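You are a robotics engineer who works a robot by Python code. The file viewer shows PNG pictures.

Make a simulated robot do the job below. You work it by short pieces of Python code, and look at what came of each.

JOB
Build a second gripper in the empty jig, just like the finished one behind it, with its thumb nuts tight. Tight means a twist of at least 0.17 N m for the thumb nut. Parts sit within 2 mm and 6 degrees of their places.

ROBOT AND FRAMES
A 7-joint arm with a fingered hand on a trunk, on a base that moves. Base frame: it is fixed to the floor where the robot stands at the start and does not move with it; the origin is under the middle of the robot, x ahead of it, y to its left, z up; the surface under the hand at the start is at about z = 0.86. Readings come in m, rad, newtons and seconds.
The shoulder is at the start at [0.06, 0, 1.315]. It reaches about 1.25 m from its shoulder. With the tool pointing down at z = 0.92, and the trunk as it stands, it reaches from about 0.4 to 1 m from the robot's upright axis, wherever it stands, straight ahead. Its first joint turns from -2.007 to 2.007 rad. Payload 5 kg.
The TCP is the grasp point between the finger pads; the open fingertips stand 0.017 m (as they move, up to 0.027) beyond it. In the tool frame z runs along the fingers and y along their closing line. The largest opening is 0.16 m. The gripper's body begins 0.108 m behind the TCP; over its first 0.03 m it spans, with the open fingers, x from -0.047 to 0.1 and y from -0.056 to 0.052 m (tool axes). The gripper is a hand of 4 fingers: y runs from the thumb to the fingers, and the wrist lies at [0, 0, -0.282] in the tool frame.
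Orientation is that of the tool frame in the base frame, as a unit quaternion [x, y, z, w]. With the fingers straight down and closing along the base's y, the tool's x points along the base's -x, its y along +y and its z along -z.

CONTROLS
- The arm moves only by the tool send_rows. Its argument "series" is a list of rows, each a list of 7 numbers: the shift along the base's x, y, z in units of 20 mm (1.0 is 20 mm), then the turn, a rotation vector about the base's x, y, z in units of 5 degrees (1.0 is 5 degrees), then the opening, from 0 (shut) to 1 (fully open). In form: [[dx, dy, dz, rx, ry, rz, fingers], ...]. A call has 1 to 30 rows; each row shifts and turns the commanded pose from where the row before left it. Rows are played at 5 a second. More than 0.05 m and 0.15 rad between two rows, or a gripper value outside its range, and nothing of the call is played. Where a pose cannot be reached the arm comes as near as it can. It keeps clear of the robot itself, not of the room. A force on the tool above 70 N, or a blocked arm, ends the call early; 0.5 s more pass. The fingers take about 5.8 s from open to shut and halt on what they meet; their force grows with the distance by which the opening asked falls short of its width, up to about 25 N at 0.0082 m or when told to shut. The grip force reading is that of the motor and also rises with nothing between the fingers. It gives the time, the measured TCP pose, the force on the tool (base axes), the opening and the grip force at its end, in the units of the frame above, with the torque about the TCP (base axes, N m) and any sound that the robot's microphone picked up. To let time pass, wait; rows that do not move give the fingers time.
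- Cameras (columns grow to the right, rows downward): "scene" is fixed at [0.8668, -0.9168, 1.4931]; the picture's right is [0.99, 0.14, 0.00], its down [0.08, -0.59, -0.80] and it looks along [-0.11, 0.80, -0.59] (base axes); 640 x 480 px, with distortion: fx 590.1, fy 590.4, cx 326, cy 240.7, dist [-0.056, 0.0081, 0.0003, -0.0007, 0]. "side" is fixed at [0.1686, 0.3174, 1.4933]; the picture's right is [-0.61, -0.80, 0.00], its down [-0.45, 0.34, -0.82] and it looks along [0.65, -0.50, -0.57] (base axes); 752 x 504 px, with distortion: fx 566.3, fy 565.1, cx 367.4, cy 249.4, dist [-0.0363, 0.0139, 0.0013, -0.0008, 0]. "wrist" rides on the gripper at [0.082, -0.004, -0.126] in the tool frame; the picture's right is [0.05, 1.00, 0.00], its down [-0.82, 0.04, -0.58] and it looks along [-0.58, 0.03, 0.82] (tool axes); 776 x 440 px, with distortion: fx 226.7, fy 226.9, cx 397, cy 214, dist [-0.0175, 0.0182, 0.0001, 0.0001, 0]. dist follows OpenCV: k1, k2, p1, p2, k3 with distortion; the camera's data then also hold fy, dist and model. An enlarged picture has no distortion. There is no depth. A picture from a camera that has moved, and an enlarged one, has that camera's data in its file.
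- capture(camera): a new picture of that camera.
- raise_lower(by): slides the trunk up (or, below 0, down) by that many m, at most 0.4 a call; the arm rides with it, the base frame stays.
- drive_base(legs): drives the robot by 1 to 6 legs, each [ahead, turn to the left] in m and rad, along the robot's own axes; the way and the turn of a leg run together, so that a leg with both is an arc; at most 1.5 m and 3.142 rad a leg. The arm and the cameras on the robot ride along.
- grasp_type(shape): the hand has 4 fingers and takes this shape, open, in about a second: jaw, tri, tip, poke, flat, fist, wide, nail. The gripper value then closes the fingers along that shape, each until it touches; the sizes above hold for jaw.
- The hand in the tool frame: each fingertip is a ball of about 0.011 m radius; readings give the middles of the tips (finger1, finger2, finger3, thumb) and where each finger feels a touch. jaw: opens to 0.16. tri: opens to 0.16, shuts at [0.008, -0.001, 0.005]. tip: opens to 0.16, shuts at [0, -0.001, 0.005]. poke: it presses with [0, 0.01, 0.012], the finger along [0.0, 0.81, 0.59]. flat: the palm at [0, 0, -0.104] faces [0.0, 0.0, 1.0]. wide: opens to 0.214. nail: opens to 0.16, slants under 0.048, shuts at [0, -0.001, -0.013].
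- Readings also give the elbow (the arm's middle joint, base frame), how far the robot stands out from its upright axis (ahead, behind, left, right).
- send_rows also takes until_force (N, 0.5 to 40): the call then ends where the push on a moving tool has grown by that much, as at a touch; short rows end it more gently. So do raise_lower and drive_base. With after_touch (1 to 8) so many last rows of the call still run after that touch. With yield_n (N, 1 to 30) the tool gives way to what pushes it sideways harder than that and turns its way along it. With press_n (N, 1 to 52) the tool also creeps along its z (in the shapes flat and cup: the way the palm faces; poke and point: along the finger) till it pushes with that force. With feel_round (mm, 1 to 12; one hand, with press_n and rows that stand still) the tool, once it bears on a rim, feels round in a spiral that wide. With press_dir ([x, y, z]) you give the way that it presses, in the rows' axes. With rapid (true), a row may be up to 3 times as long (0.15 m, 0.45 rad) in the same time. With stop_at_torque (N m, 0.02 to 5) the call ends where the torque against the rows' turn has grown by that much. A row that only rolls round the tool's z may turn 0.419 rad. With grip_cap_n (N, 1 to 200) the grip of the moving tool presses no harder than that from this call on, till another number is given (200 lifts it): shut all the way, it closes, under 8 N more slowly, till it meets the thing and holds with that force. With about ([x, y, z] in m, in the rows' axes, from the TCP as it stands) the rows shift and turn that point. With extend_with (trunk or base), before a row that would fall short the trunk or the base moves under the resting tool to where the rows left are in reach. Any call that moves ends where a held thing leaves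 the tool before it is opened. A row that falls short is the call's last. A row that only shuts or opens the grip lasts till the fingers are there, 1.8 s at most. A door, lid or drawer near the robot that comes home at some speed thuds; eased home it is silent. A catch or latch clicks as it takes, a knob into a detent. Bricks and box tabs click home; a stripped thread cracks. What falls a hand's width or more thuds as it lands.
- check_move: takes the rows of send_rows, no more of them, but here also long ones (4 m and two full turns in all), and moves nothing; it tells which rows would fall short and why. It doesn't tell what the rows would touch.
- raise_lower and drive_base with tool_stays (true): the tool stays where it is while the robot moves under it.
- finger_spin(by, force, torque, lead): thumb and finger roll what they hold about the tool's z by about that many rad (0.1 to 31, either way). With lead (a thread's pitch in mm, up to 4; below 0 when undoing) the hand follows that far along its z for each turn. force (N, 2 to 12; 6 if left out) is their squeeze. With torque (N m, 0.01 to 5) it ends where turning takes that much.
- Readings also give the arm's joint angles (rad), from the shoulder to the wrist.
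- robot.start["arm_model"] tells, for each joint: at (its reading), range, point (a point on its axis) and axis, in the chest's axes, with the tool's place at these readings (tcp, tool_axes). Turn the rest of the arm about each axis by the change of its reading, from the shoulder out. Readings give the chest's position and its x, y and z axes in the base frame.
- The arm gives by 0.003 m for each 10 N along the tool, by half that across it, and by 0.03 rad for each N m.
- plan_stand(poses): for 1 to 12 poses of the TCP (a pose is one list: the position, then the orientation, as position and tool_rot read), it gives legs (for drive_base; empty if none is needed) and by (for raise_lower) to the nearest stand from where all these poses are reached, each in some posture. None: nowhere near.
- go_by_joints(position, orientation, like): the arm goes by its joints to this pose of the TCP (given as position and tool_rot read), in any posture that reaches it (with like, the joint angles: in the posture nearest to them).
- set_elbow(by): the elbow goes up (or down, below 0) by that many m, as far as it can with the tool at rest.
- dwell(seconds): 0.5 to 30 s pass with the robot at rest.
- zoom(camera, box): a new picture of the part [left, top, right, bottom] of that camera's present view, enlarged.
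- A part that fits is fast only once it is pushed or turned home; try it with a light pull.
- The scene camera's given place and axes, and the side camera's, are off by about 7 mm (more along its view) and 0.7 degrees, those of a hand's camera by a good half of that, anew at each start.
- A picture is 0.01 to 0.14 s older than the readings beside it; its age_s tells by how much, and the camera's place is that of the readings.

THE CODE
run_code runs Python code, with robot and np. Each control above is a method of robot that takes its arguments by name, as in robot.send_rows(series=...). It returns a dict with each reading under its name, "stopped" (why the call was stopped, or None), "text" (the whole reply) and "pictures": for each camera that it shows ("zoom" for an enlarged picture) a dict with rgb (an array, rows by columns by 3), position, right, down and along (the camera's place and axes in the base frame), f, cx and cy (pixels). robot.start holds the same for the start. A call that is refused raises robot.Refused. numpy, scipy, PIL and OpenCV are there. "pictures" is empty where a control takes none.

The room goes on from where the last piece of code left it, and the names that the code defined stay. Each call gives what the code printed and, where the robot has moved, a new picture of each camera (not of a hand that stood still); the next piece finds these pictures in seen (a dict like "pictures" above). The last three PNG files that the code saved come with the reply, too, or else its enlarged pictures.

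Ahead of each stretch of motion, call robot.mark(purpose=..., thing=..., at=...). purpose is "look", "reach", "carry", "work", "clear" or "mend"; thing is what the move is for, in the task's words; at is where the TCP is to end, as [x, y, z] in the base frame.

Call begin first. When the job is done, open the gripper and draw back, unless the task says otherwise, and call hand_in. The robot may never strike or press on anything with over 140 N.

Request:
begin()

```text
The code runs in /workdir/runs/start0.
time: 0.0
position: [0.7108, -0.1316, 1.1414]
tool_rot: [0.0, 1.0, 0.0, 0.0]
wrist_force: [-0.4, 0.3, -1.0]
wrist_torque: [0.0, -0.02, -0.03]
opening: 0.1602
finger_force: 0.1
shape: jaw
fingertips: [[0.0299, 0.0896, 0.007], [0.0004, 0.0894, 0.0068], [-0.0294, 0.0901, 0.0069], [0.0, -0.0919, 0.0034]]
joint angles: [0.51, 0.602, 0.414, 1.778, -0.312, 0.827, -1.517]
elbow: [0.3426, -0.1396, 1.7071]
trunk travel left (down, up): [-0.67, 0.32]
robot x, y, heading: [0.0021, 0.0011, 0.001]
stands out: [0.767, 0.31, 0.35, 0.35]
chest position: [0.0005, -0.0001, 1.3151]
chest axes: [[1.0, 0.0, -0.0001], [0.0, 1.0, 0.0], [0.0001, 0.0, 1.0]]
at 0 s; pictures: scene, wrist, side
```

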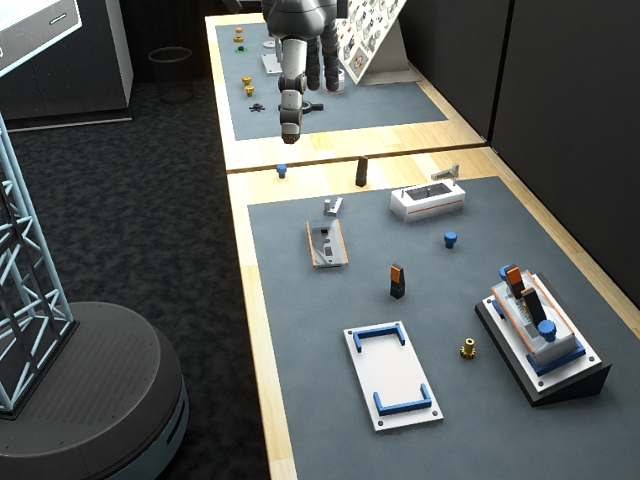

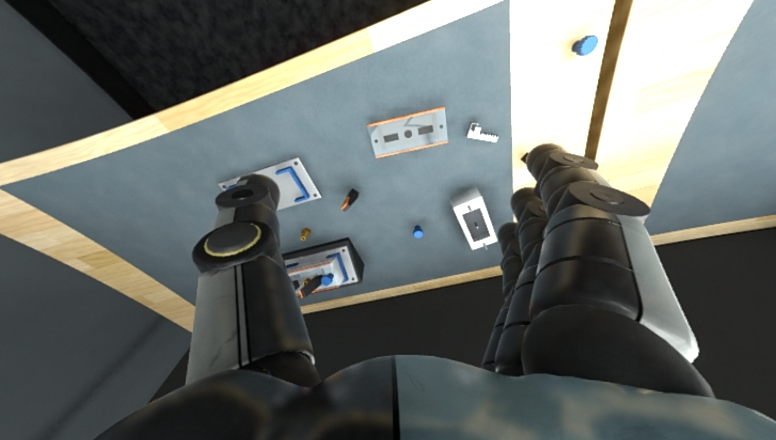

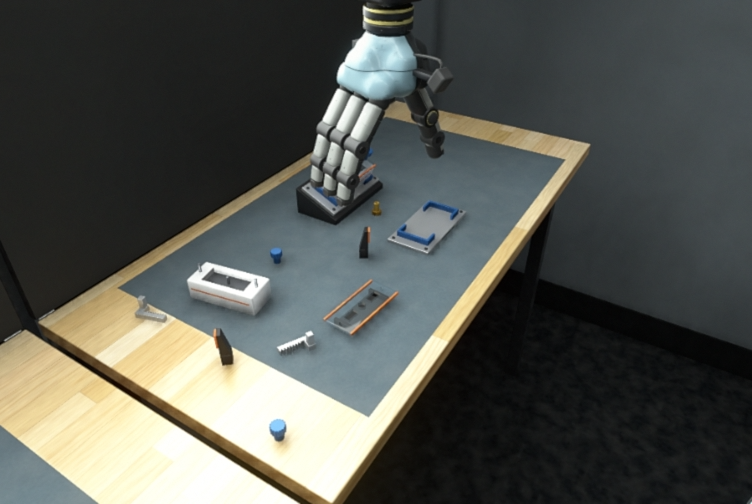

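```python
from PIL import Image
import os
print(robot.start.keys())
print(robot.start['arm_model'])
for k,v in robot.start['pictures'].items():
    print(k,{a:b for a,b in v.items() if a!='rgb'})
def Z(cam,box,name):
    r=robot.zoom(camera=cam,box=box)
    p=r['pictures']['zoom']
    Image.fromarray(p['rgb']).save(name+'.png')
    return p
z1=Z('scene',[470,250,620,410],'a')
print({a:b for a,b in z1.items() if a!='rgb'}, z1['rgb'].shape)
z2=Z('scene',[380,150,480,230],'b')
z3=Z('scene',[290,185,370,275],'c')
```

```text
dict_keys(['stopped', 'text', 'time', 'position', 'tool_rot', 'wrist_force', 'wrist_torque', 'opening', 'finger_force', 'shape', 'fingertips', 'joint angles', 'elbow', 'trunk travel left (down, up)', 'robot x, y, heading', 'stands out', 'chest position', 'chest axes', 'pictures', 'arm_model'])
{'at': [0.50981, 0.60127, 0.41382, 1.77867, -0.31329, 0.82694, -1.51756], 'range': [[-1.95477, 1.95477], [-0.31416, 2.70526], [-2.56563, 2.56563], [0.03491, 2.56563], [-2.86234, 2.86234], [-2.00713, 2.00713], [-3.00197, 3.00197]], 'point': [[0.0599, 0.0, -0.0999], [0.0599, 0.0, 0.0001], [0.1338, -0.0413, 0.1236], [0.3433, -0.1386, 0.3894], [0.4801, -0.1445, 0.3198], [0.7104, -0.1321, 0.1077], [0.7104, -0.132, 0.0377]], 'axis': [[0.0001, 0.0, -1.0], [0.4881, 0.8728, 0.0], [0.4937, -0.2761, 0.8246], [0.1575, 0.961, 0.2275], [0.7349, 0.0398, -0.677], [-0.0534, 0.9986, 0.0007], [0.0002, 0.0007, -1.0]], 'slides': [False, False, False, False, False, False, False], 'tcp': [0.7105, -0.1319, -0.1741], 'tool_axes': [[-1.0, -0.0002, -0.0002], [-0.0002, 1.0, 0.0007], [0.0002, 0.0007, -1.0]]}
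scene {'position': array([ 0.8668, -0.9168,  1.4931]), 'right': array([0.9903, 0.1392, 0.    ]), 'down': array([ 0.0826, -0.5878, -0.8048]), 'along': array([-0.112 ,  0.7969, -0.5936]), 'f': 590.1, 'cx': 326.0, 'cy': 240.7, 'fy': 590.4, 'dist': array([-0.056 ,  0.0081,  0.0003, -0.0007,  0.    ]), 'model': 'radial', 'age_s': 0.123}
wrist {'position': array([ 0.6292, -0.1359,  1.2659]), 'right': array([-5.230e-02,  9.987e-01,  8.000e-04]), 'down': array([0.8154, 0.0423, 0.5773]), 'along': array([ 0.5765,  0.0309, -0.8164]), 'f': 226.7, 'cx': 397.0, 'cy': 214.0, 'fy': 226.9, 'dist': array([-0.0175,  0.0182,  0.0001,  0.0001,  0.    ]), 'model': 'radial', 'age_s': 0.111}
side {'position': array([0.1686, 0.3174, 1.4933]), 'right': array([-0.6063, -0.7953,  0.    ]), 'down': array([-0.4512,  0.344 , -0.8235]), 'along': array([ 0.6549, -0.4992, -0.5674]), 'f': 566.3, 'cx': 367.4, 'cy': 249.4, 'fy': 565.1, 'dist': array([-0.0363,  0.0139,  0.0013, -0.0008,  0.    ]), 'model': 'radial', 'age_s': 0.123}
{'position': array([ 0.8668, -0.9168,  1.4931]), 'right': array([0.9903, 0.1392, 0.    ]), 'down': array([ 0.0826, -0.5878, -0.8048]), 'along': array([-0.112 ,  0.7969, -0.5936]), 'f': 1737.2, 'cx': -334.3, 'cy': -27.6, 'age_s': 0.123} (480, 640, 3)
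at 0 s; pictures: a.png, b.png, c.png
```

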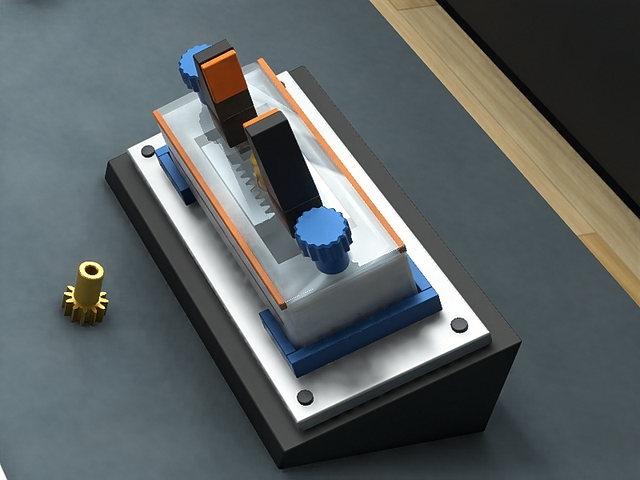

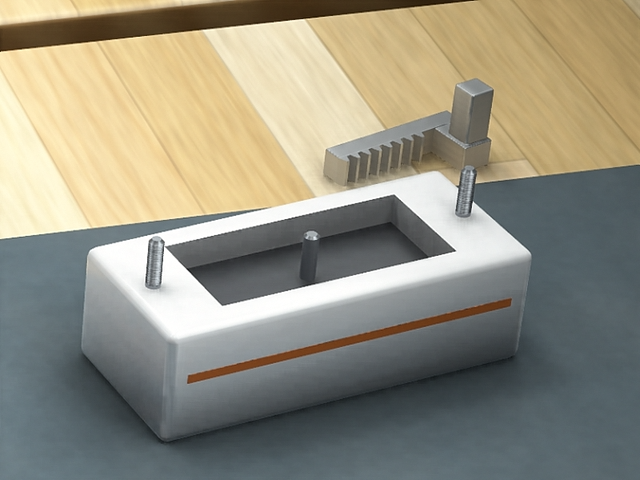

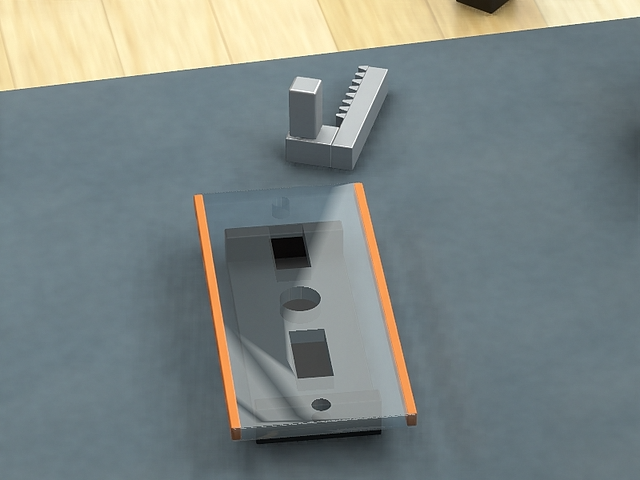

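```python
z4=Z('scene',[485,255,565,345],'a')
z5=Z('side',[290,130,410,230],'b')
z6=Z('wrist',[270,220,380,310],'c')
```

```text
at 0 s; pictures: a.png, b.png, c.png
```

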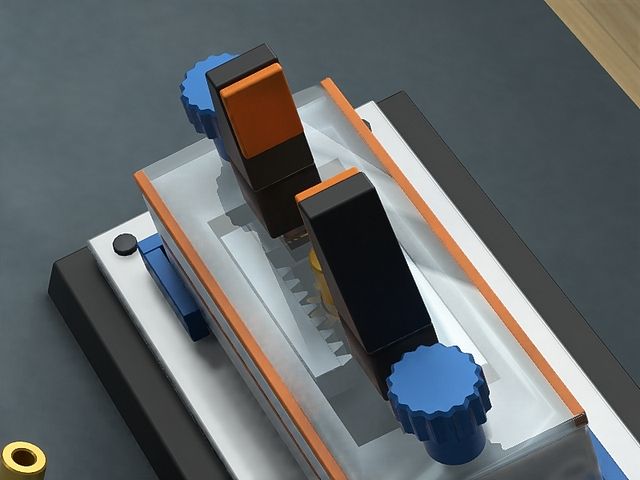

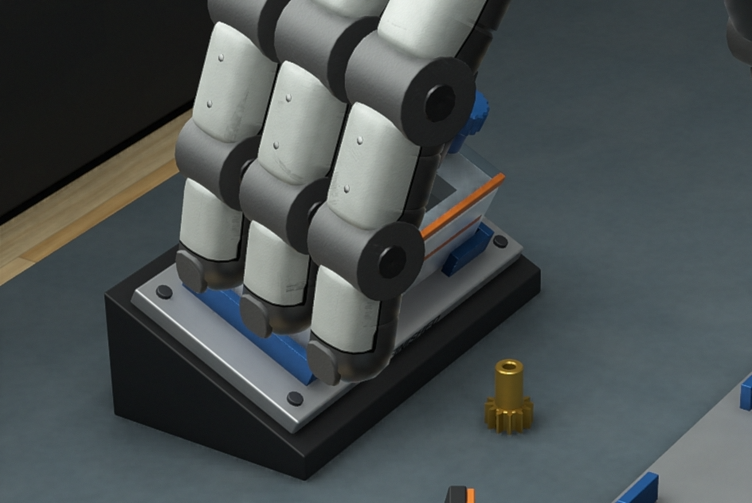

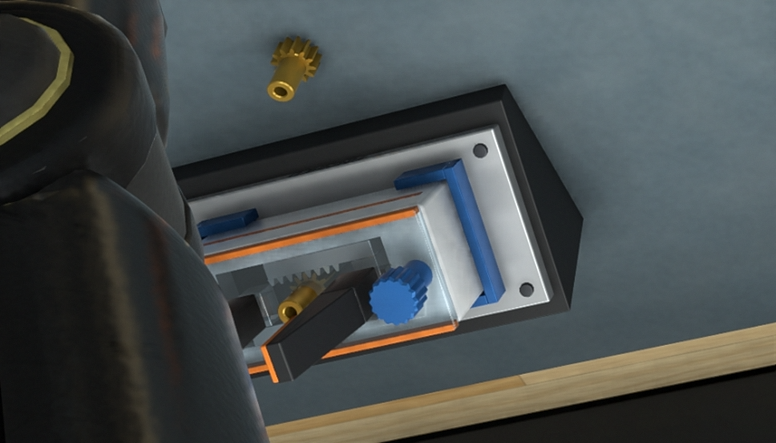

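```python
z7=Z('side',[120,240,290,350],'a')
z8=Z('side',[270,270,410,370],'b')
z9=Z('side',[345,185,475,275],'c')
```

```text
at 0 s; pictures: a.png, b.png, c.png
```

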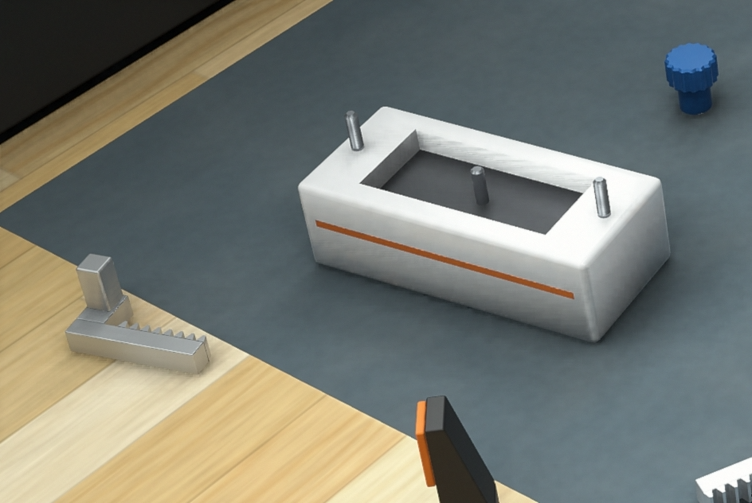

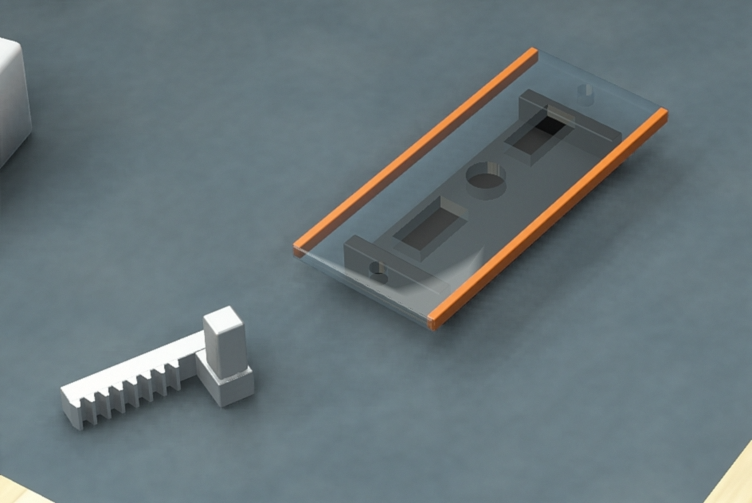

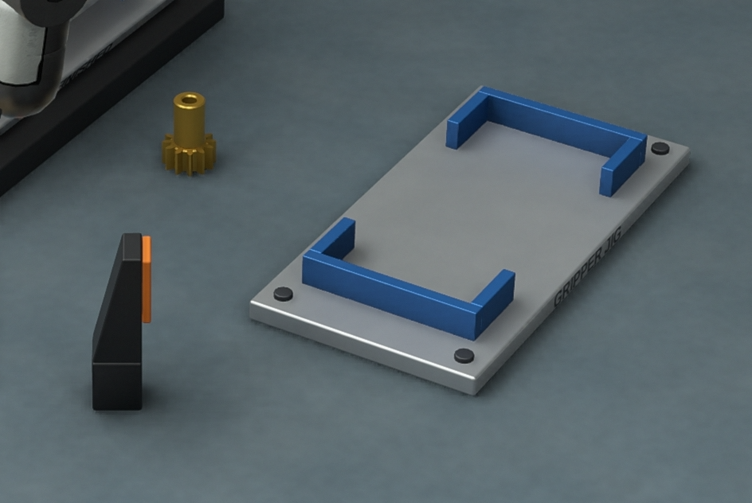

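```python
z10=Z('wrist',[355,85,505,175],'a')
z11=Z('wrist',[400,175,520,265],'b')
z12=Z('wrist',[250,145,380,245],'c')
```

```text
at 0 s; pictures: a.png, b.png, c.png
```

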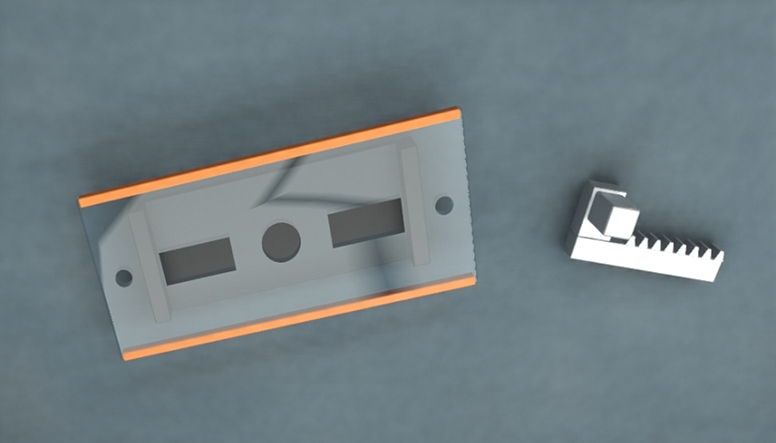

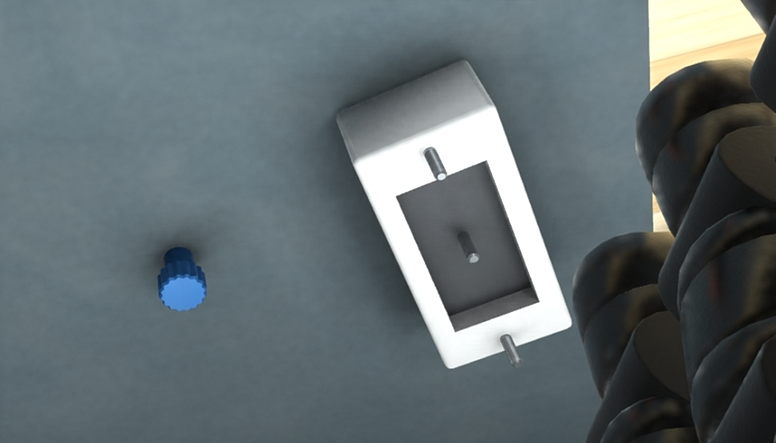

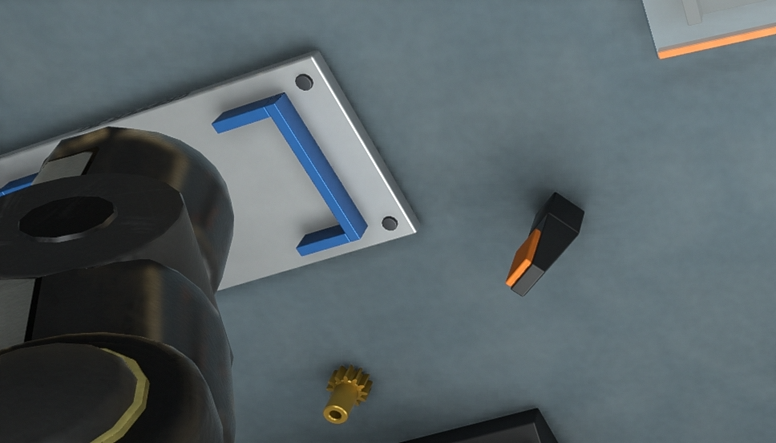

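```python
import time, cv2, pickle
from scipy.spatial.transform import Rotation as Rot
t=time.time()
p=robot.zoom(camera='scene',box=[380,150,486,230])['pictures']['zoom']
print(time.time()-t,{a:b for a,b in p.items() if a!='rgb'},p['rgb'].shape)
p=robot.zoom(camera='side',box=[120,240,245,324])['pictures']['zoom']
print(time.time()-t,{a:b for a,b in p.items() if a!='rgb'},p['rgb'].shape)
r=robot.zoom(camera='wrist',box=[355,85,484,158]);p=r['pictures']['zoom']
print(time.time()-t,{a:b for a,b in p.items() if a!='rgb'},p['rgb'].shape)
print(r['text'])
print(r.keys())
```

```text
1.0817811489105225 {'position': array([ 0.8668, -0.9168,  1.4931]), 'right': array([0.9903, 0.1392, 0.    ]), 'down': array([ 0.0826, -0.5878, -0.8048]), 'along': array([-0.112 ,  0.7969, -0.5936]), 'f': 3518.1, 'cx': -321.3, 'cy': 543.7, 'age_s': 0.123} (480, 640, 3)
2.057487726211548 {'position': array([0.1686, 0.3174, 1.4933]), 'right': array([-0.6063, -0.7953,  0.    ]), 'down': array([-0.4512,  0.344 , -0.8235]), 'along': array([ 0.6549, -0.4992, -0.5674]), 'f': 3366.2, 'cx': 1479.5, 'cy': 57.3, 'age_s': 0.123} (503, 752, 3)
2.87235426902771 {'position': array([ 0.6292, -0.1359,  1.2659]), 'right': array([-5.230e-02,  9.987e-01,  8.000e-04]), 'down': array([0.8154, 0.0423, 0.5773]), 'along': array([ 0.5765,  0.0309, -0.8164]), 'f': 1357.9, 'cx': 252.8, 'cy': 776.7, 'age_s': 0.111} (443, 776, 3)
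5.99 times; it has an f, cx and cy of its own
dict_keys(['stopped', 'text', '5.99 times; it has an f, cx and cy of its own', 'pictures'])
at 0 s; pictures: 014_zoom.png, 015_zoom.png, 016_zoom.png
```

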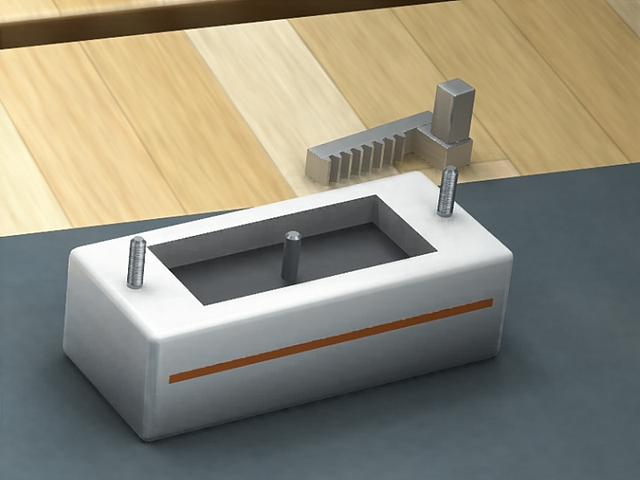

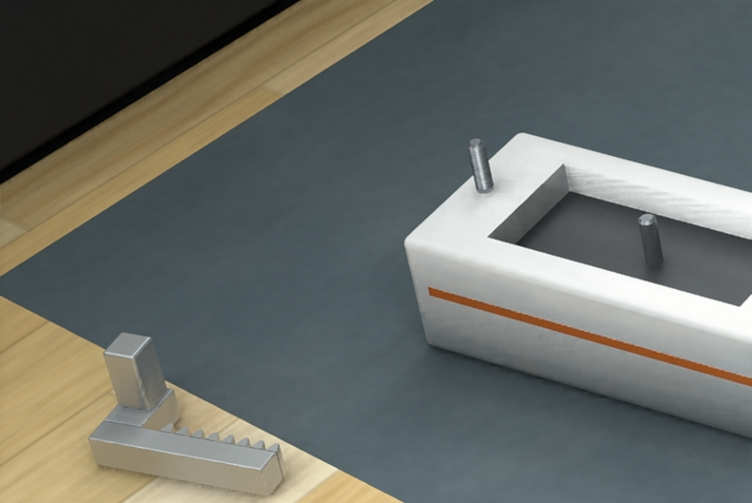

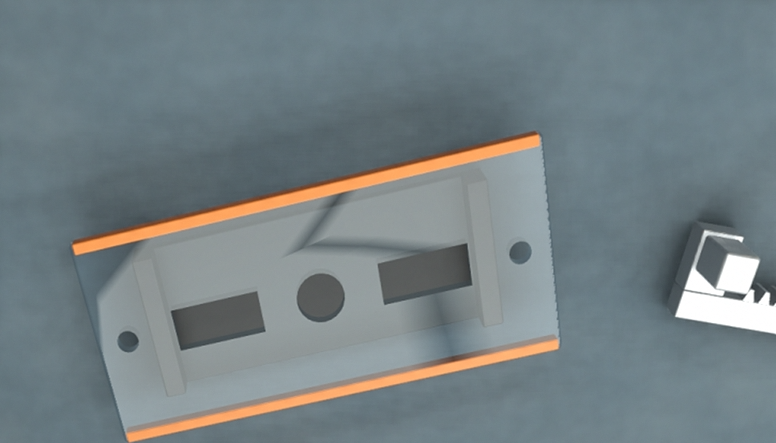

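```python
SZ={'scene':(640,480),'side':(752,504),'wrist':(776,440)}
K0={c:robot.start['pictures'][c] for c in SZ}
state={'r':robot.start}
def mosaic(cam,box):
    W,H=SZ[cam]; k=K0[cam]; S=6
    tw,th=W/6,H/6
    F=k['f']*S; CX=k['cx']*S; CY=k['cy']*S
    img=np.zeros((H*S,W*S,3),np.float32); wt=np.zeros((H*S,W*S),np.float32)
    nx=max(1,int(np.ceil((box[2]-box[0]-tw)/(tw*0.88)))+1); ny=max(1,int(np.ceil((box[3]-box[1]-th)/(th*0.88)))+1)
    xs=np.linspace(box[0],box[2]-tw,nx) if nx>1 else [(box[0]+box[2]-tw)/2]
    ys=np.linspace(box[1],box[3]-th,ny) if ny>1 else [(box[1]+box[3]-th)/2]
    for x in xs:
        for y in ys:
            x=min(max(x,0),W-tw-1); y=min(max(y,0),H-th-1)
            p=robot.zoom(camera=cam,box=[int(x),int(y),int(x)+int(np.ceil(tw)),int(y)+int(np.ceil(th))])['pictures']['zoom']
            s=F/p['f']
            h,w=p['rgb'].shape[:2]
            ox=CX-s*p['cx']; oy=CY-s*p['cy']
            x0=max(0,int(ox)-2); y0=max(0,int(oy)-2); x1=min(W*S,int(ox+s*w)+3); y1=min(H*S,int(oy+s*h)+3)
            M=np.array([[s,0,ox-x0],[0,s,oy-y0]])
            wy=np.minimum(np.arange(h),np.arange(h)[::-1]); wx=np.minimum(np.arange(w),np.arange(w)[::-1])
            w2=(np.minimum(np.minimum.outer(wy,wx),40).astype(np.float32))**2
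            a=cv2.warpAffine(p['rgb'].astype(np.float32),M,(x1-x0,y1-y0),flags=cv2.INTER_CUBIC,borderMode=cv2.BORDER_REPLICATE)
            b=cv2.warpAffine(w2,M,(x1-x0,y1-y0))
            img[y0:y1,x0:x1]+=a*b[...,None]; wt[y0:y1,x0:x1]+=b
    img=np.clip(img/np.maximum(wt,1e-6)[...,None],0,255).astype(np.uint8)
    r=state['r']
    return dict(cam=cam,rgb=img,f=F,cx=CX,cy=CY,position=np.array(p['position']),R=np.array([p['right'],p['down'],p['along']]).T,tcp=np.array(r['position']),q=np.array(r['tool_rot']))
def crop(m,c,size=(200,150),sc=4,grid=20,marks=None,lines=None,gamma=1.0):
    x0=int(round(c[0]-size[0]/2)); y0=int(round(c[1]-size[1]/2))
    M=np.array([[sc,0,-x0*sc],[0,sc,-y0*sc]],float)
    im=cv2.warpAffine(m['rgb'],M,(int(size[0]*sc),int(size[1]*sc)),flags=cv2.INTER_CUBIC if sc>=1 else cv2.INTER_AREA)
    if gamma!=1: im=(255*(im/255.)**gamma).astype(np.uint8)
    if grid:
        for x in range((x0//grid+1)*grid,x0+size[0],grid):
            X=int((x-x0)*sc); cv2.line(im,(X,0),(X,6),(255,255,0),1); cv2.putText(im,str(x),(X-14,18),0,0.35,(255,255,0),1,cv2.LINE_AA)
            for y in range((y0//grid+1)*grid,y0+size[1],grid):
                Y=int((y-y0)*sc); cv2.circle(im,(X,Y),1,(255,255,0),-1)
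        for y in range((y0//grid+1)*grid,y0+size[1],grid):
            Y=int((y-y0)*sc); cv2.line(im,(0,Y),(6,Y),(255,255,0),1); cv2.putText(im,str(y),(8,Y+4),0,0.35,(255,255,0),1,cv2.LINE_AA)
    def P(p): return (int(round((p[0]-x0)*sc*16)),int(round((p[1]-y0)*sc*16)))
    if lines is not None:
        for l in lines:
            cv2.line(im,P(l[0]),P(l[1]),(0,255,0) if len(l)<3 else l[2],1,cv2.LINE_AA,4)
    if marks is not None:
        for p in marks: cv2.circle(im,P(p),40,(255,0,0),1,cv2.LINE_AA,4)
    return im
def save(im,name): Image.fromarray(im).save(name+'.png')
t=time.time()
M={}
M['sc0']=mosaic('scene',[225,0,630,450])
print(time.time()-t)
save(crop(M['sc0'],(2550,1450),(2500,2600),0.45,200),'a')
```

```text
27.236051321029663
at 0 s; pictures: a.png
```

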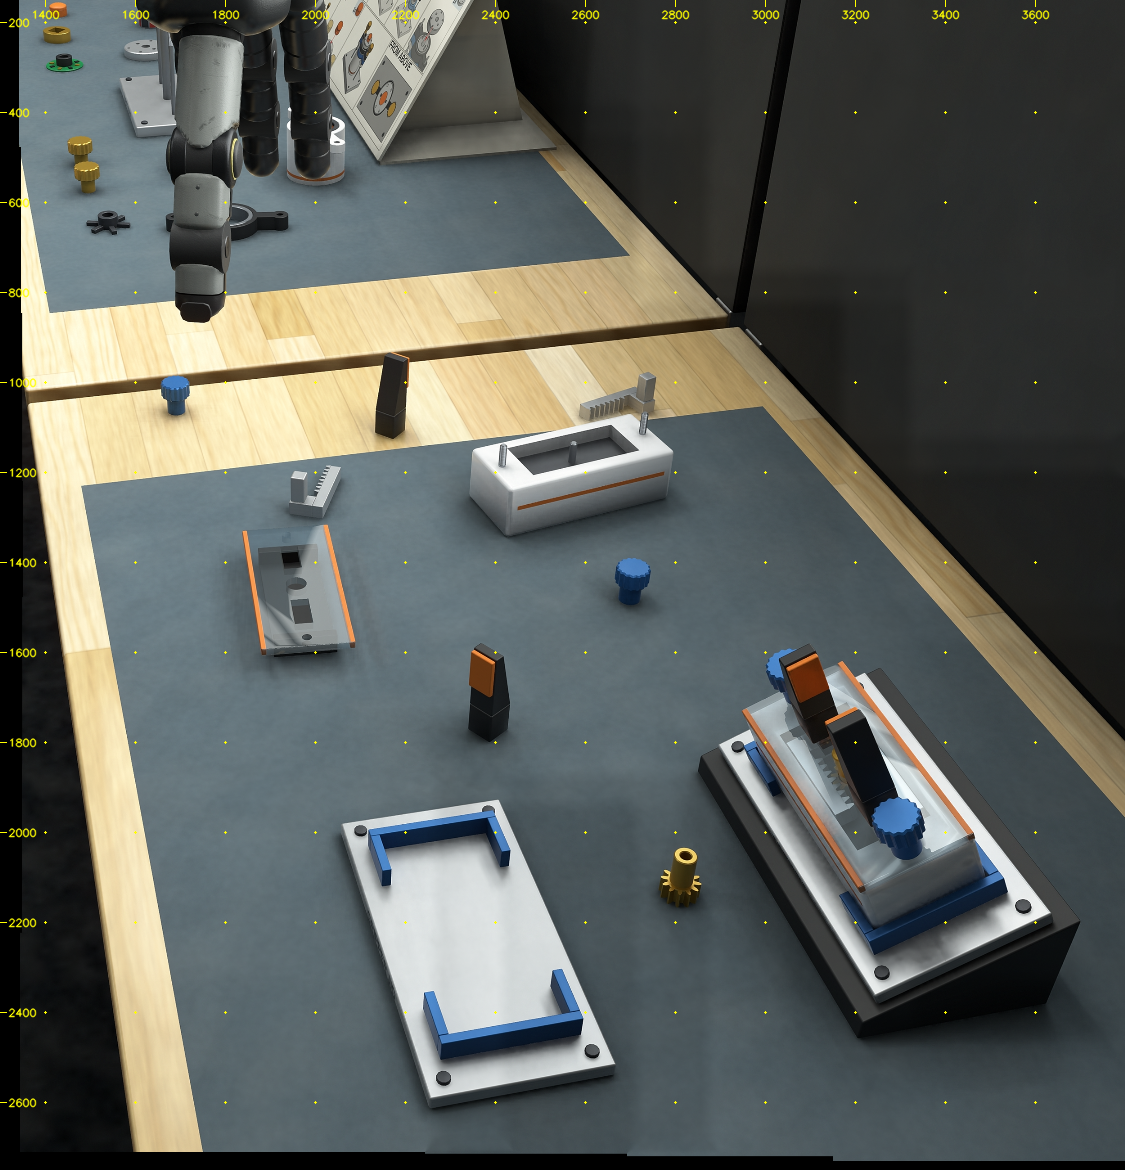

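```python
t=time.time()
M['si0']=mosaic('side',[105,0,490,460])
M['w0']=mosaic('wrist',[215,15,615,310])
print(time.time()-t)
save(crop(M['si0'],(1800,1400),(2400,2800),0.42,200),'a')
save(crop(M['w0'],(2480,1000),(2500,1800),0.5,200),'b')
```

```text
44.392311811447144
at 0 s; pictures: a.png, b.png
```

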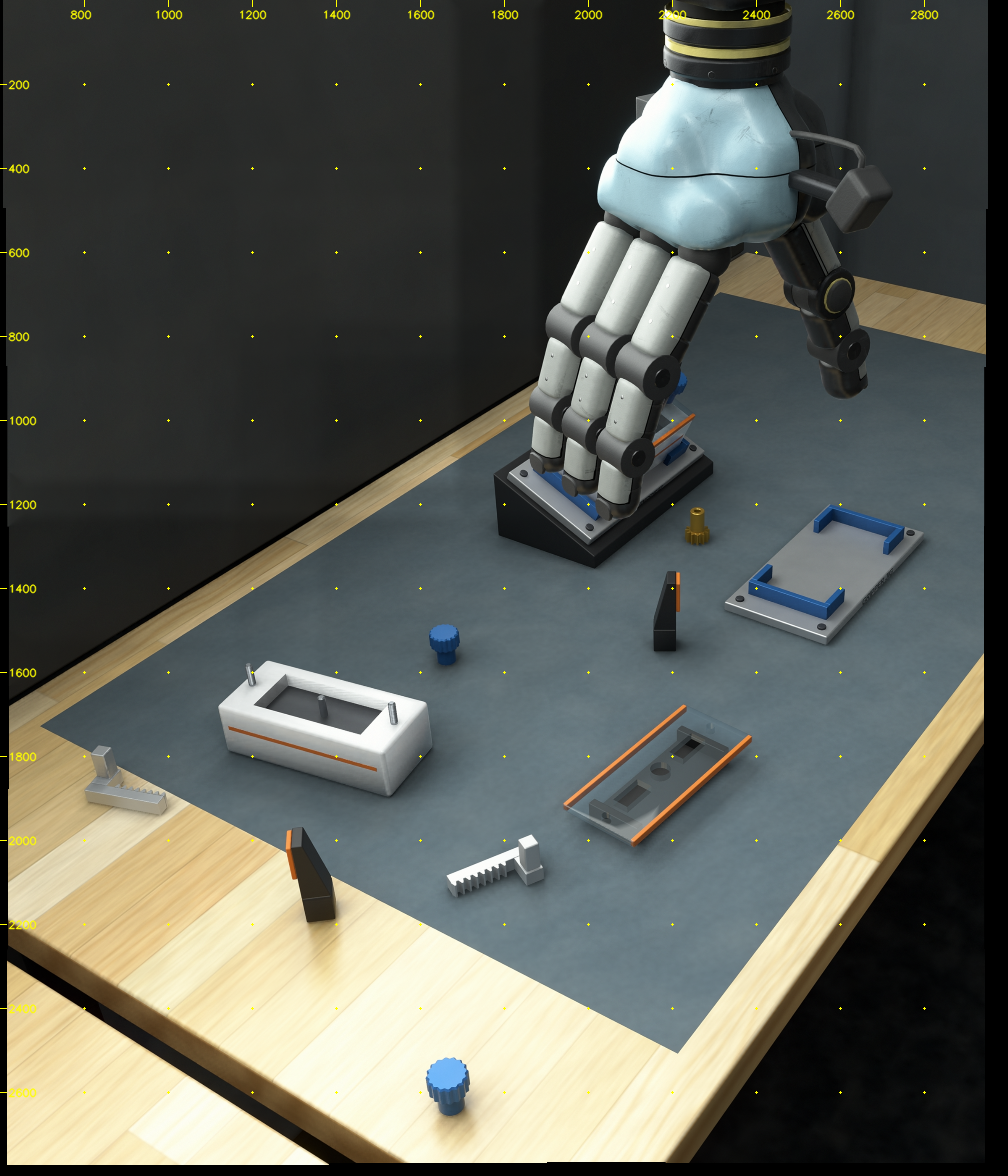

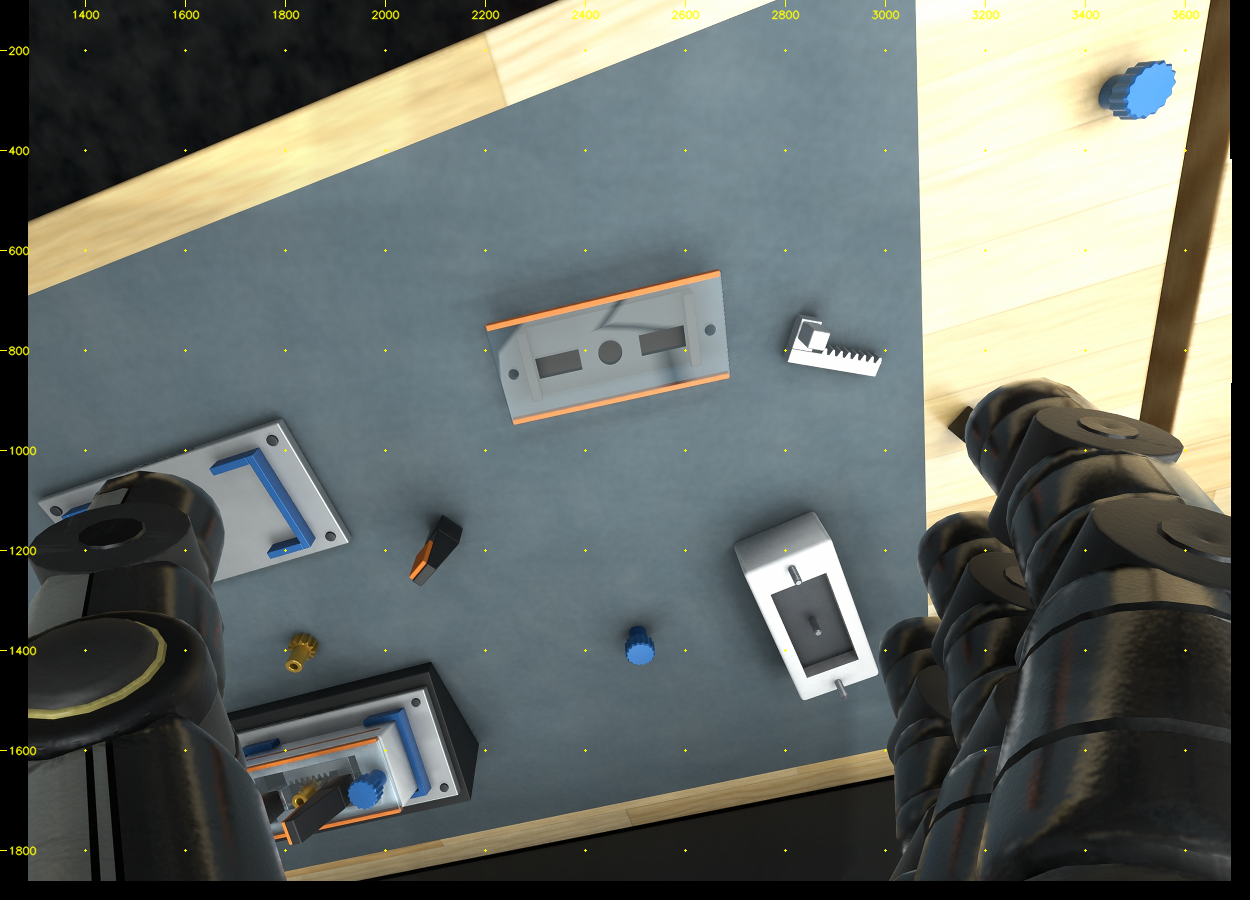

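```python
cv={'sc0':lambda X,Y:(1300+X/.45,150+Y/.45),'si0':lambda X,Y:(600+X/.42,Y/.42),'w0':lambda X,Y:(1230+X/.5,100+Y/.5)}
raw={
'J1':[(360,830),(821.5,627),(272,440)],
'J2':[(488,810),(739.5,599),(330,536)],
'J3':[(443,1077),(910,533),(56,511)],
'J4':[(592,1050),None,None],
'pin_top':[(685,855),(697,511),(294,666)],
'nut1':[(633,567),(444,633),(640,653)],
'nut2':[(175,382),(448,1070),(1150,90)],
'sA':[(503,446),(392,703),(797,581)],
'sB':[(645,414),(248,664),(843,695)],
'sC':[(573,443),(321,697),(818,632)],
'M1':[(737,746),(589,527),(415,702)],
'M2':[None,(523,473),(444,787)],
'M3':[(881,972),(692,448),None],
'M4':[(1023,905),None,None],
'mat1':[(82,486),(678,1053),None],
'mat2':[(764,407),(41,725),None],
'pk1':[(533,474),(385,699),(771,594)],
'pk2':[(507,449),(361,733),(827,573)],
'pk3':[(612,426),(254,705),(858,660)],
'pk4':[(638,449),(287,675),(807,678)],
'ch0':[(296,583),(660,768),(610,352)],
'ch1':[(306,636),(712,723),(513,374)],
'ch2':[(287,535),(604,816),(710,329)],
}
OBS={}
for n,l in raw.items():
    for v,p in zip(['sc0','si0','w0'],l):
        if p: OBS[(n,v)]=np.array(cv[v](*p))
def tiles(items,name,half=20,sc=5,cols=6,gamma=0.8):
    ims=[]
    for (n,v) in items:
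        p=OBS[(n,v)]
        m=M[v]
        A=np.array([[sc,0,-(p[0]-half)*sc],[0,sc,-(p[1]-half)*sc]],float)
        im=cv2.warpAffine(m['rgb'],A,(2*half*sc,2*half*sc),flags=cv2.INTER_CUBIC)
        im=(255*(im/255.)**gamma).astype(np.uint8)
        c=half*sc
        cv2.line(im,(c-5,c),(c+5,c),(255,0,0),1);cv2.line(im,(c,c-5),(c,c+5),(255,0,0),1)
        cv2.putText(im,n+' '+v,(2,12),0,0.42,(255,255,0),1,cv2.LINE_AA)
        im[0]=0;im[:,0]=0
        ims.append(im)
    while len(ims)%cols: ims.append(np.zeros_like(ims[0]))
    save(np.vstack([np.hstack(ims[i:i+cols]) for i in range(0,len(ims),cols)]),name)
    TL[name]=(list(items),half,sc,cols,{k:OBS[k].copy() for k in items})
TL={}
def fix(name,d):
    # d: index or point name -> absolute pixel in the tile sheet
    items,half,sc,cols,old=TL[name]
    for X,Y in d:
        i=int(Y//(2*half*sc))*cols+int(X//(2*half*sc))
        OBS[items[i]]=old[items[i]]+np.array([X%(2*half*sc),Y%(2*half*sc)])/sc-half
for v,nm in zip(['sc0','si0','w0'],'abc'):
    tiles([k for k in OBS if k[1]==v and not k[0].startswith('nut')],nm,half=25,sc=4)
```

```text
at 0 s; pictures: a.png, b.png, c.png
```

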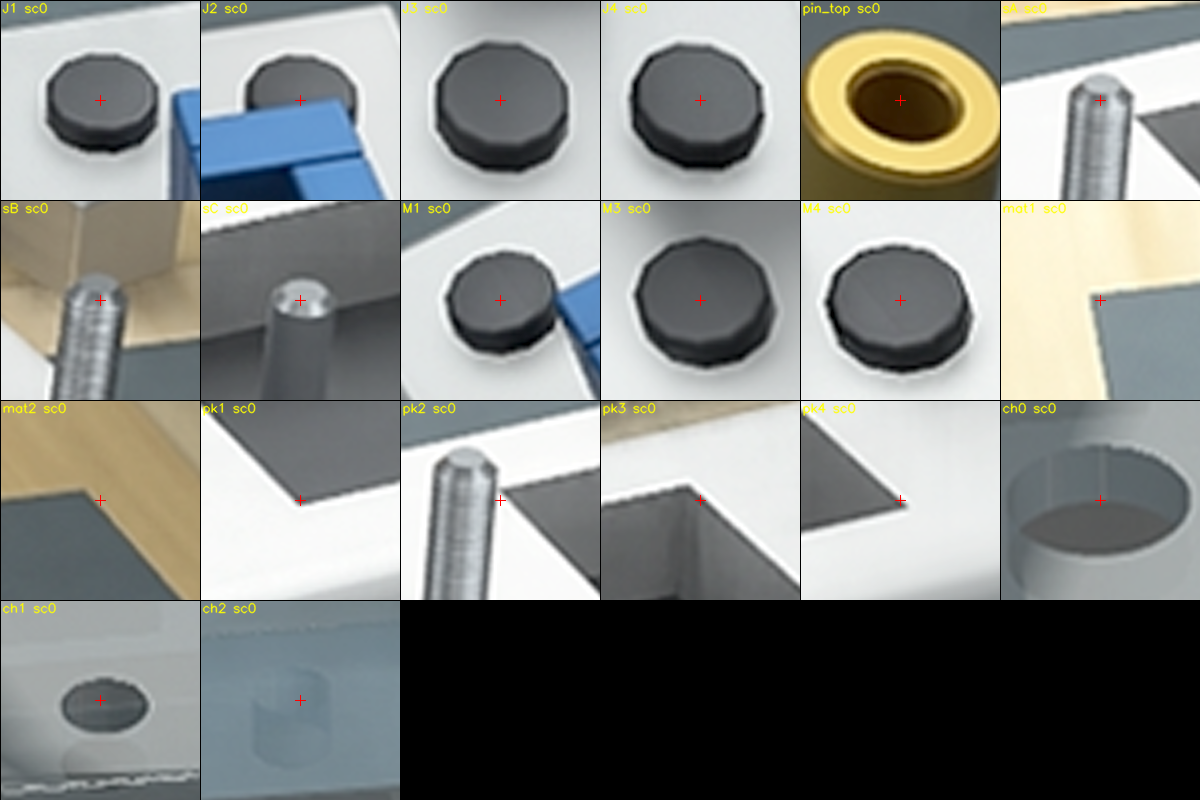

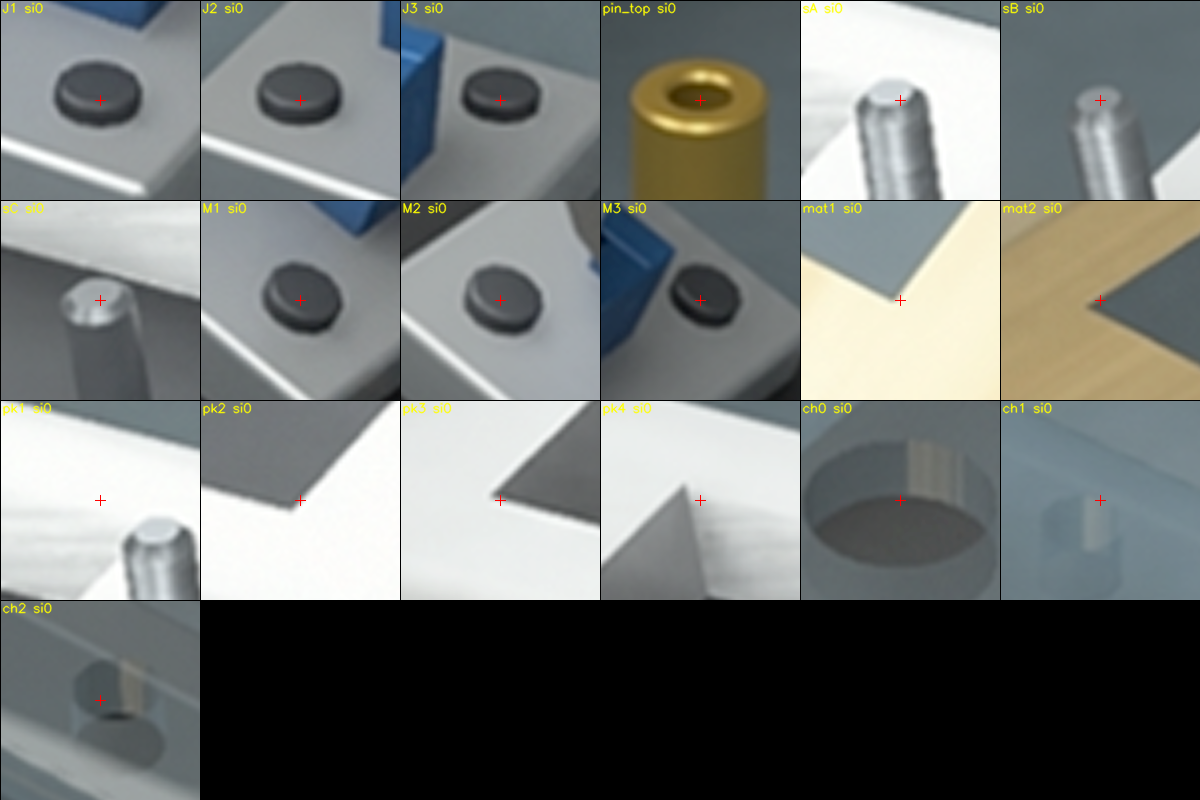

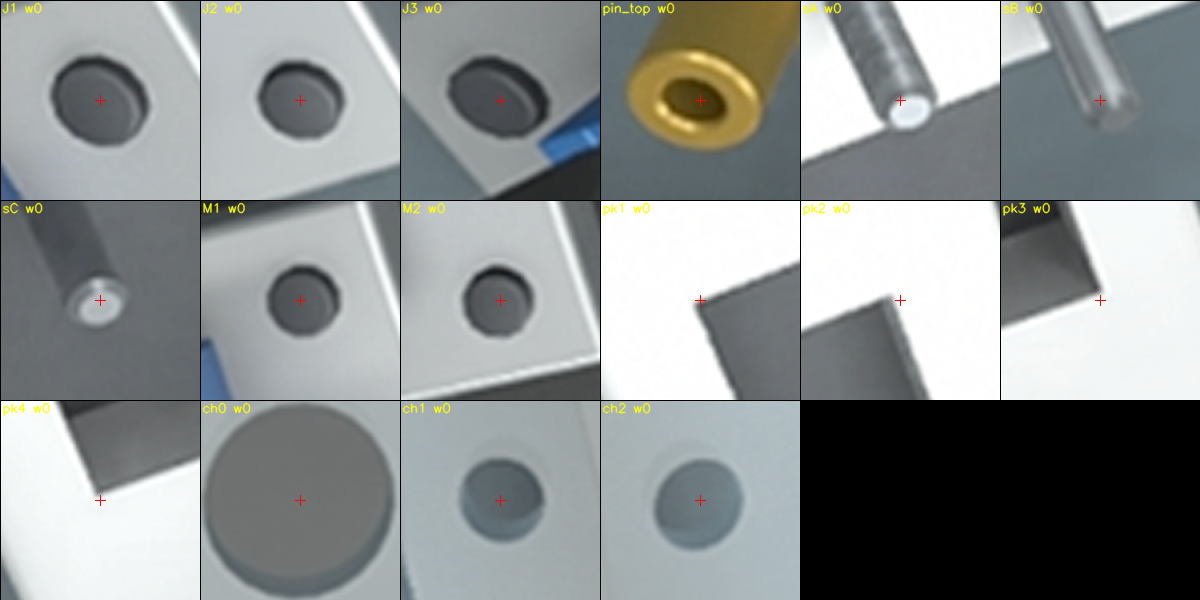

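```python
fix('a',[(102,95),(301,97),(502,97),(697,98),(904,100),(1101,86),(98,285),(302,290),(501,294),(704,294),(896,299),(1090,297),(85,490),(301,504),(501,491),(690,484),(908,507),(1097,501),(105,705),(291,692)])
fix('b',[(98,87),(299,87),(501,88),(699,92),(892,92),(1099,98),(96,290),(305,293),(506,294),(708,291),(893,302),(1087,306),(292,510),(491,496),(685,484),(900,503),(1078,524),(115,689)])
fix('c',[(95,104),(297,104),(493,100),(692,101),(908,112),(1112,114),(98,307),(301,304),(496,305),(695,305),(891,296),(1102,292),(96,496),(299,501),(502,500),(699,503)])
del OBS[('pk1','si0')]
from scipy.optimize import least_squares
from scipy.sparse import lil_matrix
CAL={c:np.zeros(7) for c in SZ}   # rot(3), pos(3) in camera frame, f scale
VD={}  # per-view deltas for wrist views
def campose(m,cal=None,vd=None):
    c=CAL[m['cam']] if cal is None else cal
    if vd is None: vd=m.get('vd')
    if vd is not None: c=c+np.r_[vd,0]
    R=m['R']; U,_,Vt=np.linalg.svd(R); R=U@Vt
    return m['position']+R@c[3:6], R@Rot.from_rotvec(c[:3]).as_matrix(), m['f']*(1+c[6])
def proj(m,X,cp=None):
    if isinstance(m,str): m=M[m]
    C,R,f=cp if cp is not None else campose(m)
    Y=(np.asarray(X,float)-C)@R
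    return np.stack([m['cx']+f*Y[...,0]/Y[...,2],m['cy']+f*Y[...,1]/Y[...,2]],-1)
def ray(m,p):
    if isinstance(m,str): m=M[m]
    C,R,f=campose(m)
    d=R@np.array([(p[0]-m['cx'])/f,(p[1]-m['cy'])/f,1]); return C,d/np.linalg.norm(d)
def onz(m,p,z):
    C,d=ray(m,p); return C+d*(z-C[2])/d[2]
def tri(obs):
    A=np.zeros((3,3));b=np.zeros(3)
    for v,p in obs:
        C,d=ray(v,p);P=np.eye(3)-np.outer(d,d);A+=P;b+=P@C
    return np.linalg.solve(A,b)
PT={}
SAMEZ=[['J1','J2','J3','J4'],['mat1','mat2'],['sA','sB'],['pk1','pk2','pk3','pk4'],['ch0','ch1','ch2'],['M1','M3'],['M2','M4']]
KNOWNZ={}
TOOLPTS={}  # name-> True for points that ride with the tool
def BA(verbose=True,sig=0.7,skip=('nut1','nut2')):
    names=sorted({k[0] for k in OBS if k[0] not in skip})
    names=[n for n in names if sum(k[0]==n for k in OBS)>=2]
    wv=sorted({k[1] for k in OBS if M[k[1]]['cam']=='wrist'})
    cams=list(SZ)
    def init(n):
        if n in PT: return PT[n]
        if n in TOOLPTS: return np.array(TOOLPTS[n],float)
        return tri([(k[1],OBS[k]) for k in OBS if k[0]==n])
    x0=np.r_[np.concatenate([CAL[c] for c in cams]),np.concatenate([M[v].get('vd',np.zeros(6)) for v in wv]),np.concatenate([init(n) for n in names])]
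    o=21+6*len(wv)
    views=sorted({k[1] for k in OBS})
    idx={v:[(names.index(k[0]),OBS[k],k[0]) for k in OBS if k[1]==v and k[0] in names] for v in views}
    def res(x,rep=False):
        P=x[o:].reshape(-1,3); out=[]
        for v in views:
            if not idx[v]: continue
            m=M[v]; i=cams.index(m['cam'])
            cp=campose(m,x[7*i:7*i+7],x[21+6*wv.index(v):27+6*wv.index(v)] if v in wv else np.zeros(6))
            X=P[[a[0] for a in idx[v]]].copy()
            w=np.ones(len(X))
            for j,a in enumerate(idx[v]):
                if a[2] in TOOLPTS: X[j]=m['tcp']+Rot.from_quat(m['q']).apply(X[j]); w[j]=0.5
            e=proj(m,X,cp)-np.array([a[1] for a in idx[v]])
            if rep: print(v,'rms %.2f'%np.sqrt((e**2).mean()),[(a[2],np.round(b,1).tolist()) for a,b in zip(idx[v],e) if np.abs(b).max()>1.5])
            out.append((e*w[:,None]).ravel()/sig)
        for i,c in enumerate(cams):
            s=0.6 if c=='wrist' else 1
            out.append(x[7*i:7*i+7]/np.array([.008*s]*3+[.004*s,.004*s,.007*s,0.003]))
        out.append((x[21:o].reshape(-1,6)/np.array([.001]*3+[.0003]*3)).ravel())
        for g in SAMEZ:
            g=[names.index(n) for n in g if n in names]
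            if len(g)>1: out.append((P[g,2]-P[g,2].mean())/0.0001)
        for n,(z,s) in KNOWNZ.items():
            if n in names: out.append([(P[names.index(n),2]-z)/s])
        return np.concatenate(out)
    s=least_squares(res,x0,x_scale=0.001,loss='soft_l1',f_scale=2.0)
    x=s.x; res(x,verbose)
    cov=np.linalg.pinv(s.jac.T@s.jac); sd=np.sqrt(np.diag(cov))
    for i,c in enumerate(cams):
        CAL[c]=x[7*i:7*i+7]
        if verbose: print(c,np.round(CAL[c]*1000,2),np.round(sd[7*i:7*i+7]*1000,2))
    for i,v in enumerate(wv):
        M[v]['vd']=x[21+6*i:27+6*i]
        if verbose: print(v,np.round(M[v]['vd']*1000,2))
    for i,n in enumerate(names):
        PT[n]=x[o+3*i:o+3*i+3]
        if verbose: print(n,np.round(PT[n]*1000,1),np.round(sd[o+3*i:o+3*i+3]*1000,1))
np.set_printoptions(suppress=True,linewidth=160,precision=4)
BA()
D=lambda a,b: round(np.linalg.norm(PT[a]-PT[b])*1000,2)
print(D('J1','J2'),D('J1','J3'),D('M1','M2'),D('M1','M3'),D('sA','sB'),D('ch1','ch2'),D('pk1','pk2'),D('pk2','pk3'))
```

```text
sc0 rms 0.12 []
si0 rms 0.22 []
w0 rms 0.27 []
scene [ -1.17 -13.89  -0.39  -1.36   3.94   1.64   0.05] [1.53 2.53 1.91 3.15 3.19 5.49 2.64]
side [-9.66  1.2   2.63  1.74 -0.49  1.24 -0.21] [1.26 2.5  1.91 2.89 2.53 5.24 2.58]
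wrist [-1.17  2.19  4.13  1.29  1.19 -1.54 -0.48] [2.42 2.3  2.63 2.13 1.98 2.92 2.69]
w0 [-0.05  0.09  0.17  0.02  0.02 -0.01]
J1 [ 803.6 -310.9  873. ] [2.7 2.5 3.6]
J2 [ 870.7 -286.1  873. ] [2.9 2.5 3.6]
J3 [ 859.7 -461.8  873.1] [2.9 3.  3.6]
M1 [1003.5 -236.8  892.8] [3.4 2.6 3.5]
M2 [1064.  -214.3  923.7] [4.  2.7 3.5]
M3 [1059.7 -387.8  892.8] [3.7 3.  3.5]
ch0 [ 737.8 -108.3  882.4] [2.6 2.3 3.5]
ch1 [ 752.7 -161.9  882.4] [2.6 2.2 3.5]
ch2 [723.1 -54.6 882.3] [2.6 2.3 3.5]
mat1 [562.7  12.1 863.4] [2.6 2.4 3.6]
mat2 [1056.5  195.3  863.4] [4.1 3.6 3.7]
pin_top [ 972.  -323.4  891.4] [3.3 2.7 3.5]
pk1 [883.2   8.5 903.6] [3.1 2.6 3.5]
pk2 [864.2  40.4 903.6] [3.1 2.7 3.4]
pk3 [935.8  82.7 903.6] [3.4 2.9 3.5]
pk4 [954.8  50.5 903.6] [3.4 2.9 3.5]
sA [861.4  17.  920.4] [3.  2.6 3.4]
sB [957.3  73.6 920.4] [3.5 2.9 3.4]
sC [909.3  45.3 909.3] [3.2 2.8 3.4]
71.56 161.04 71.58 161.1 111.33 111.25 37.18 83.18
at 0 s; pictures: none, as the robot has not moved
```

```python
def frame(o,yaw):
    T=np.eye(4);T[:3,:3]=Rot.from_euler('z',yaw,degrees=True).as_matrix();T[:3,3]=o;return T
def L2W(T,p): return np.asarray(p,float)*0.001@T[:3,:3].T+T[:3,3]
def W2L(T,p): return (np.asarray(p,float)-T[:3,3])@T[:3,:3]*1000
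def ortho(v,T,z,xr,yr,sc=8,grid=10,gamma=1.0,lines=None):
    m=M[v] if isinstance(v,str) else v
    xs=xr[0]+np.arange(int((xr[1]-xr[0])*sc))/sc; ys=yr[1]-np.arange(int((yr[1]-yr[0])*sc))/sc
    X,Y=np.meshgrid(xs,ys)
    uv=proj(m,L2W(T,np.stack([X,Y,X*0+z],-1))).astype(np.float32)
    im=cv2.remap(m['rgb'],uv[...,0],uv[...,1],cv2.INTER_CUBIC)
    if gamma!=1: im=(255*(im/255.)**gamma).astype(np.uint8)
    if grid:
      for x in np.arange(np.ceil(xr[0]/grid)*grid,xr[1],grid):
        a=int(round((x-xr[0])*sc)); cv2.putText(im,'%g'%x,(a-8,12),0,0.35,(255,255,0),1,cv2.LINE_AA)
        for y in np.arange(np.ceil(yr[0]/grid)*grid,yr[1],grid):
            b=int(round((yr[1]-y)*sc)); cv2.circle(im,(a,b),1,(255,0,0),-1)
      for y in np.arange(np.ceil(yr[0]/grid)*grid,yr[1],grid):
        b=int(round((yr[1]-y)*sc)); cv2.putText(im,'%g'%y,(1,b+4),0,0.35,(255,255,0),1,cv2.LINE_AA)
    if lines is not None:
        P=lambda p:(int(round((p[0]-xr[0])*sc*16)),int(round((yr[1]-p[1])*sc*16)))
        for l in lines: cv2.line(im,P(l[0]),P(l[1]),(0,255,0),1,cv2.LINE_AA,4)
    return im
def look(v,X,size=(200,200),sc=3,**k):
    return crop(M[v],proj(v,X),size,sc,**k)
ZT=PT['mat1'][2]
r1=onz('w0',cv['w0'](835,350),ZT+0.01); r2=onz('si0',cv['si0'](122,783),ZT+0.012)
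print(r1,r2)
save(np.hstack([look('w0',r1,(220,200),3),look('si0',r1,(250,200),3)]),'a')
save(np.hstack([look('sc0',r1,(160,160),4),look('sc0',r2,(200,160),4)]),'b')
save(look('si0',r2,(240,200),4),'c')
```

```text
[0.733  0.0202 0.8734] [0.9466 0.1739 0.8754]
at 0 s; pictures: a.png, b.png, c.png
```

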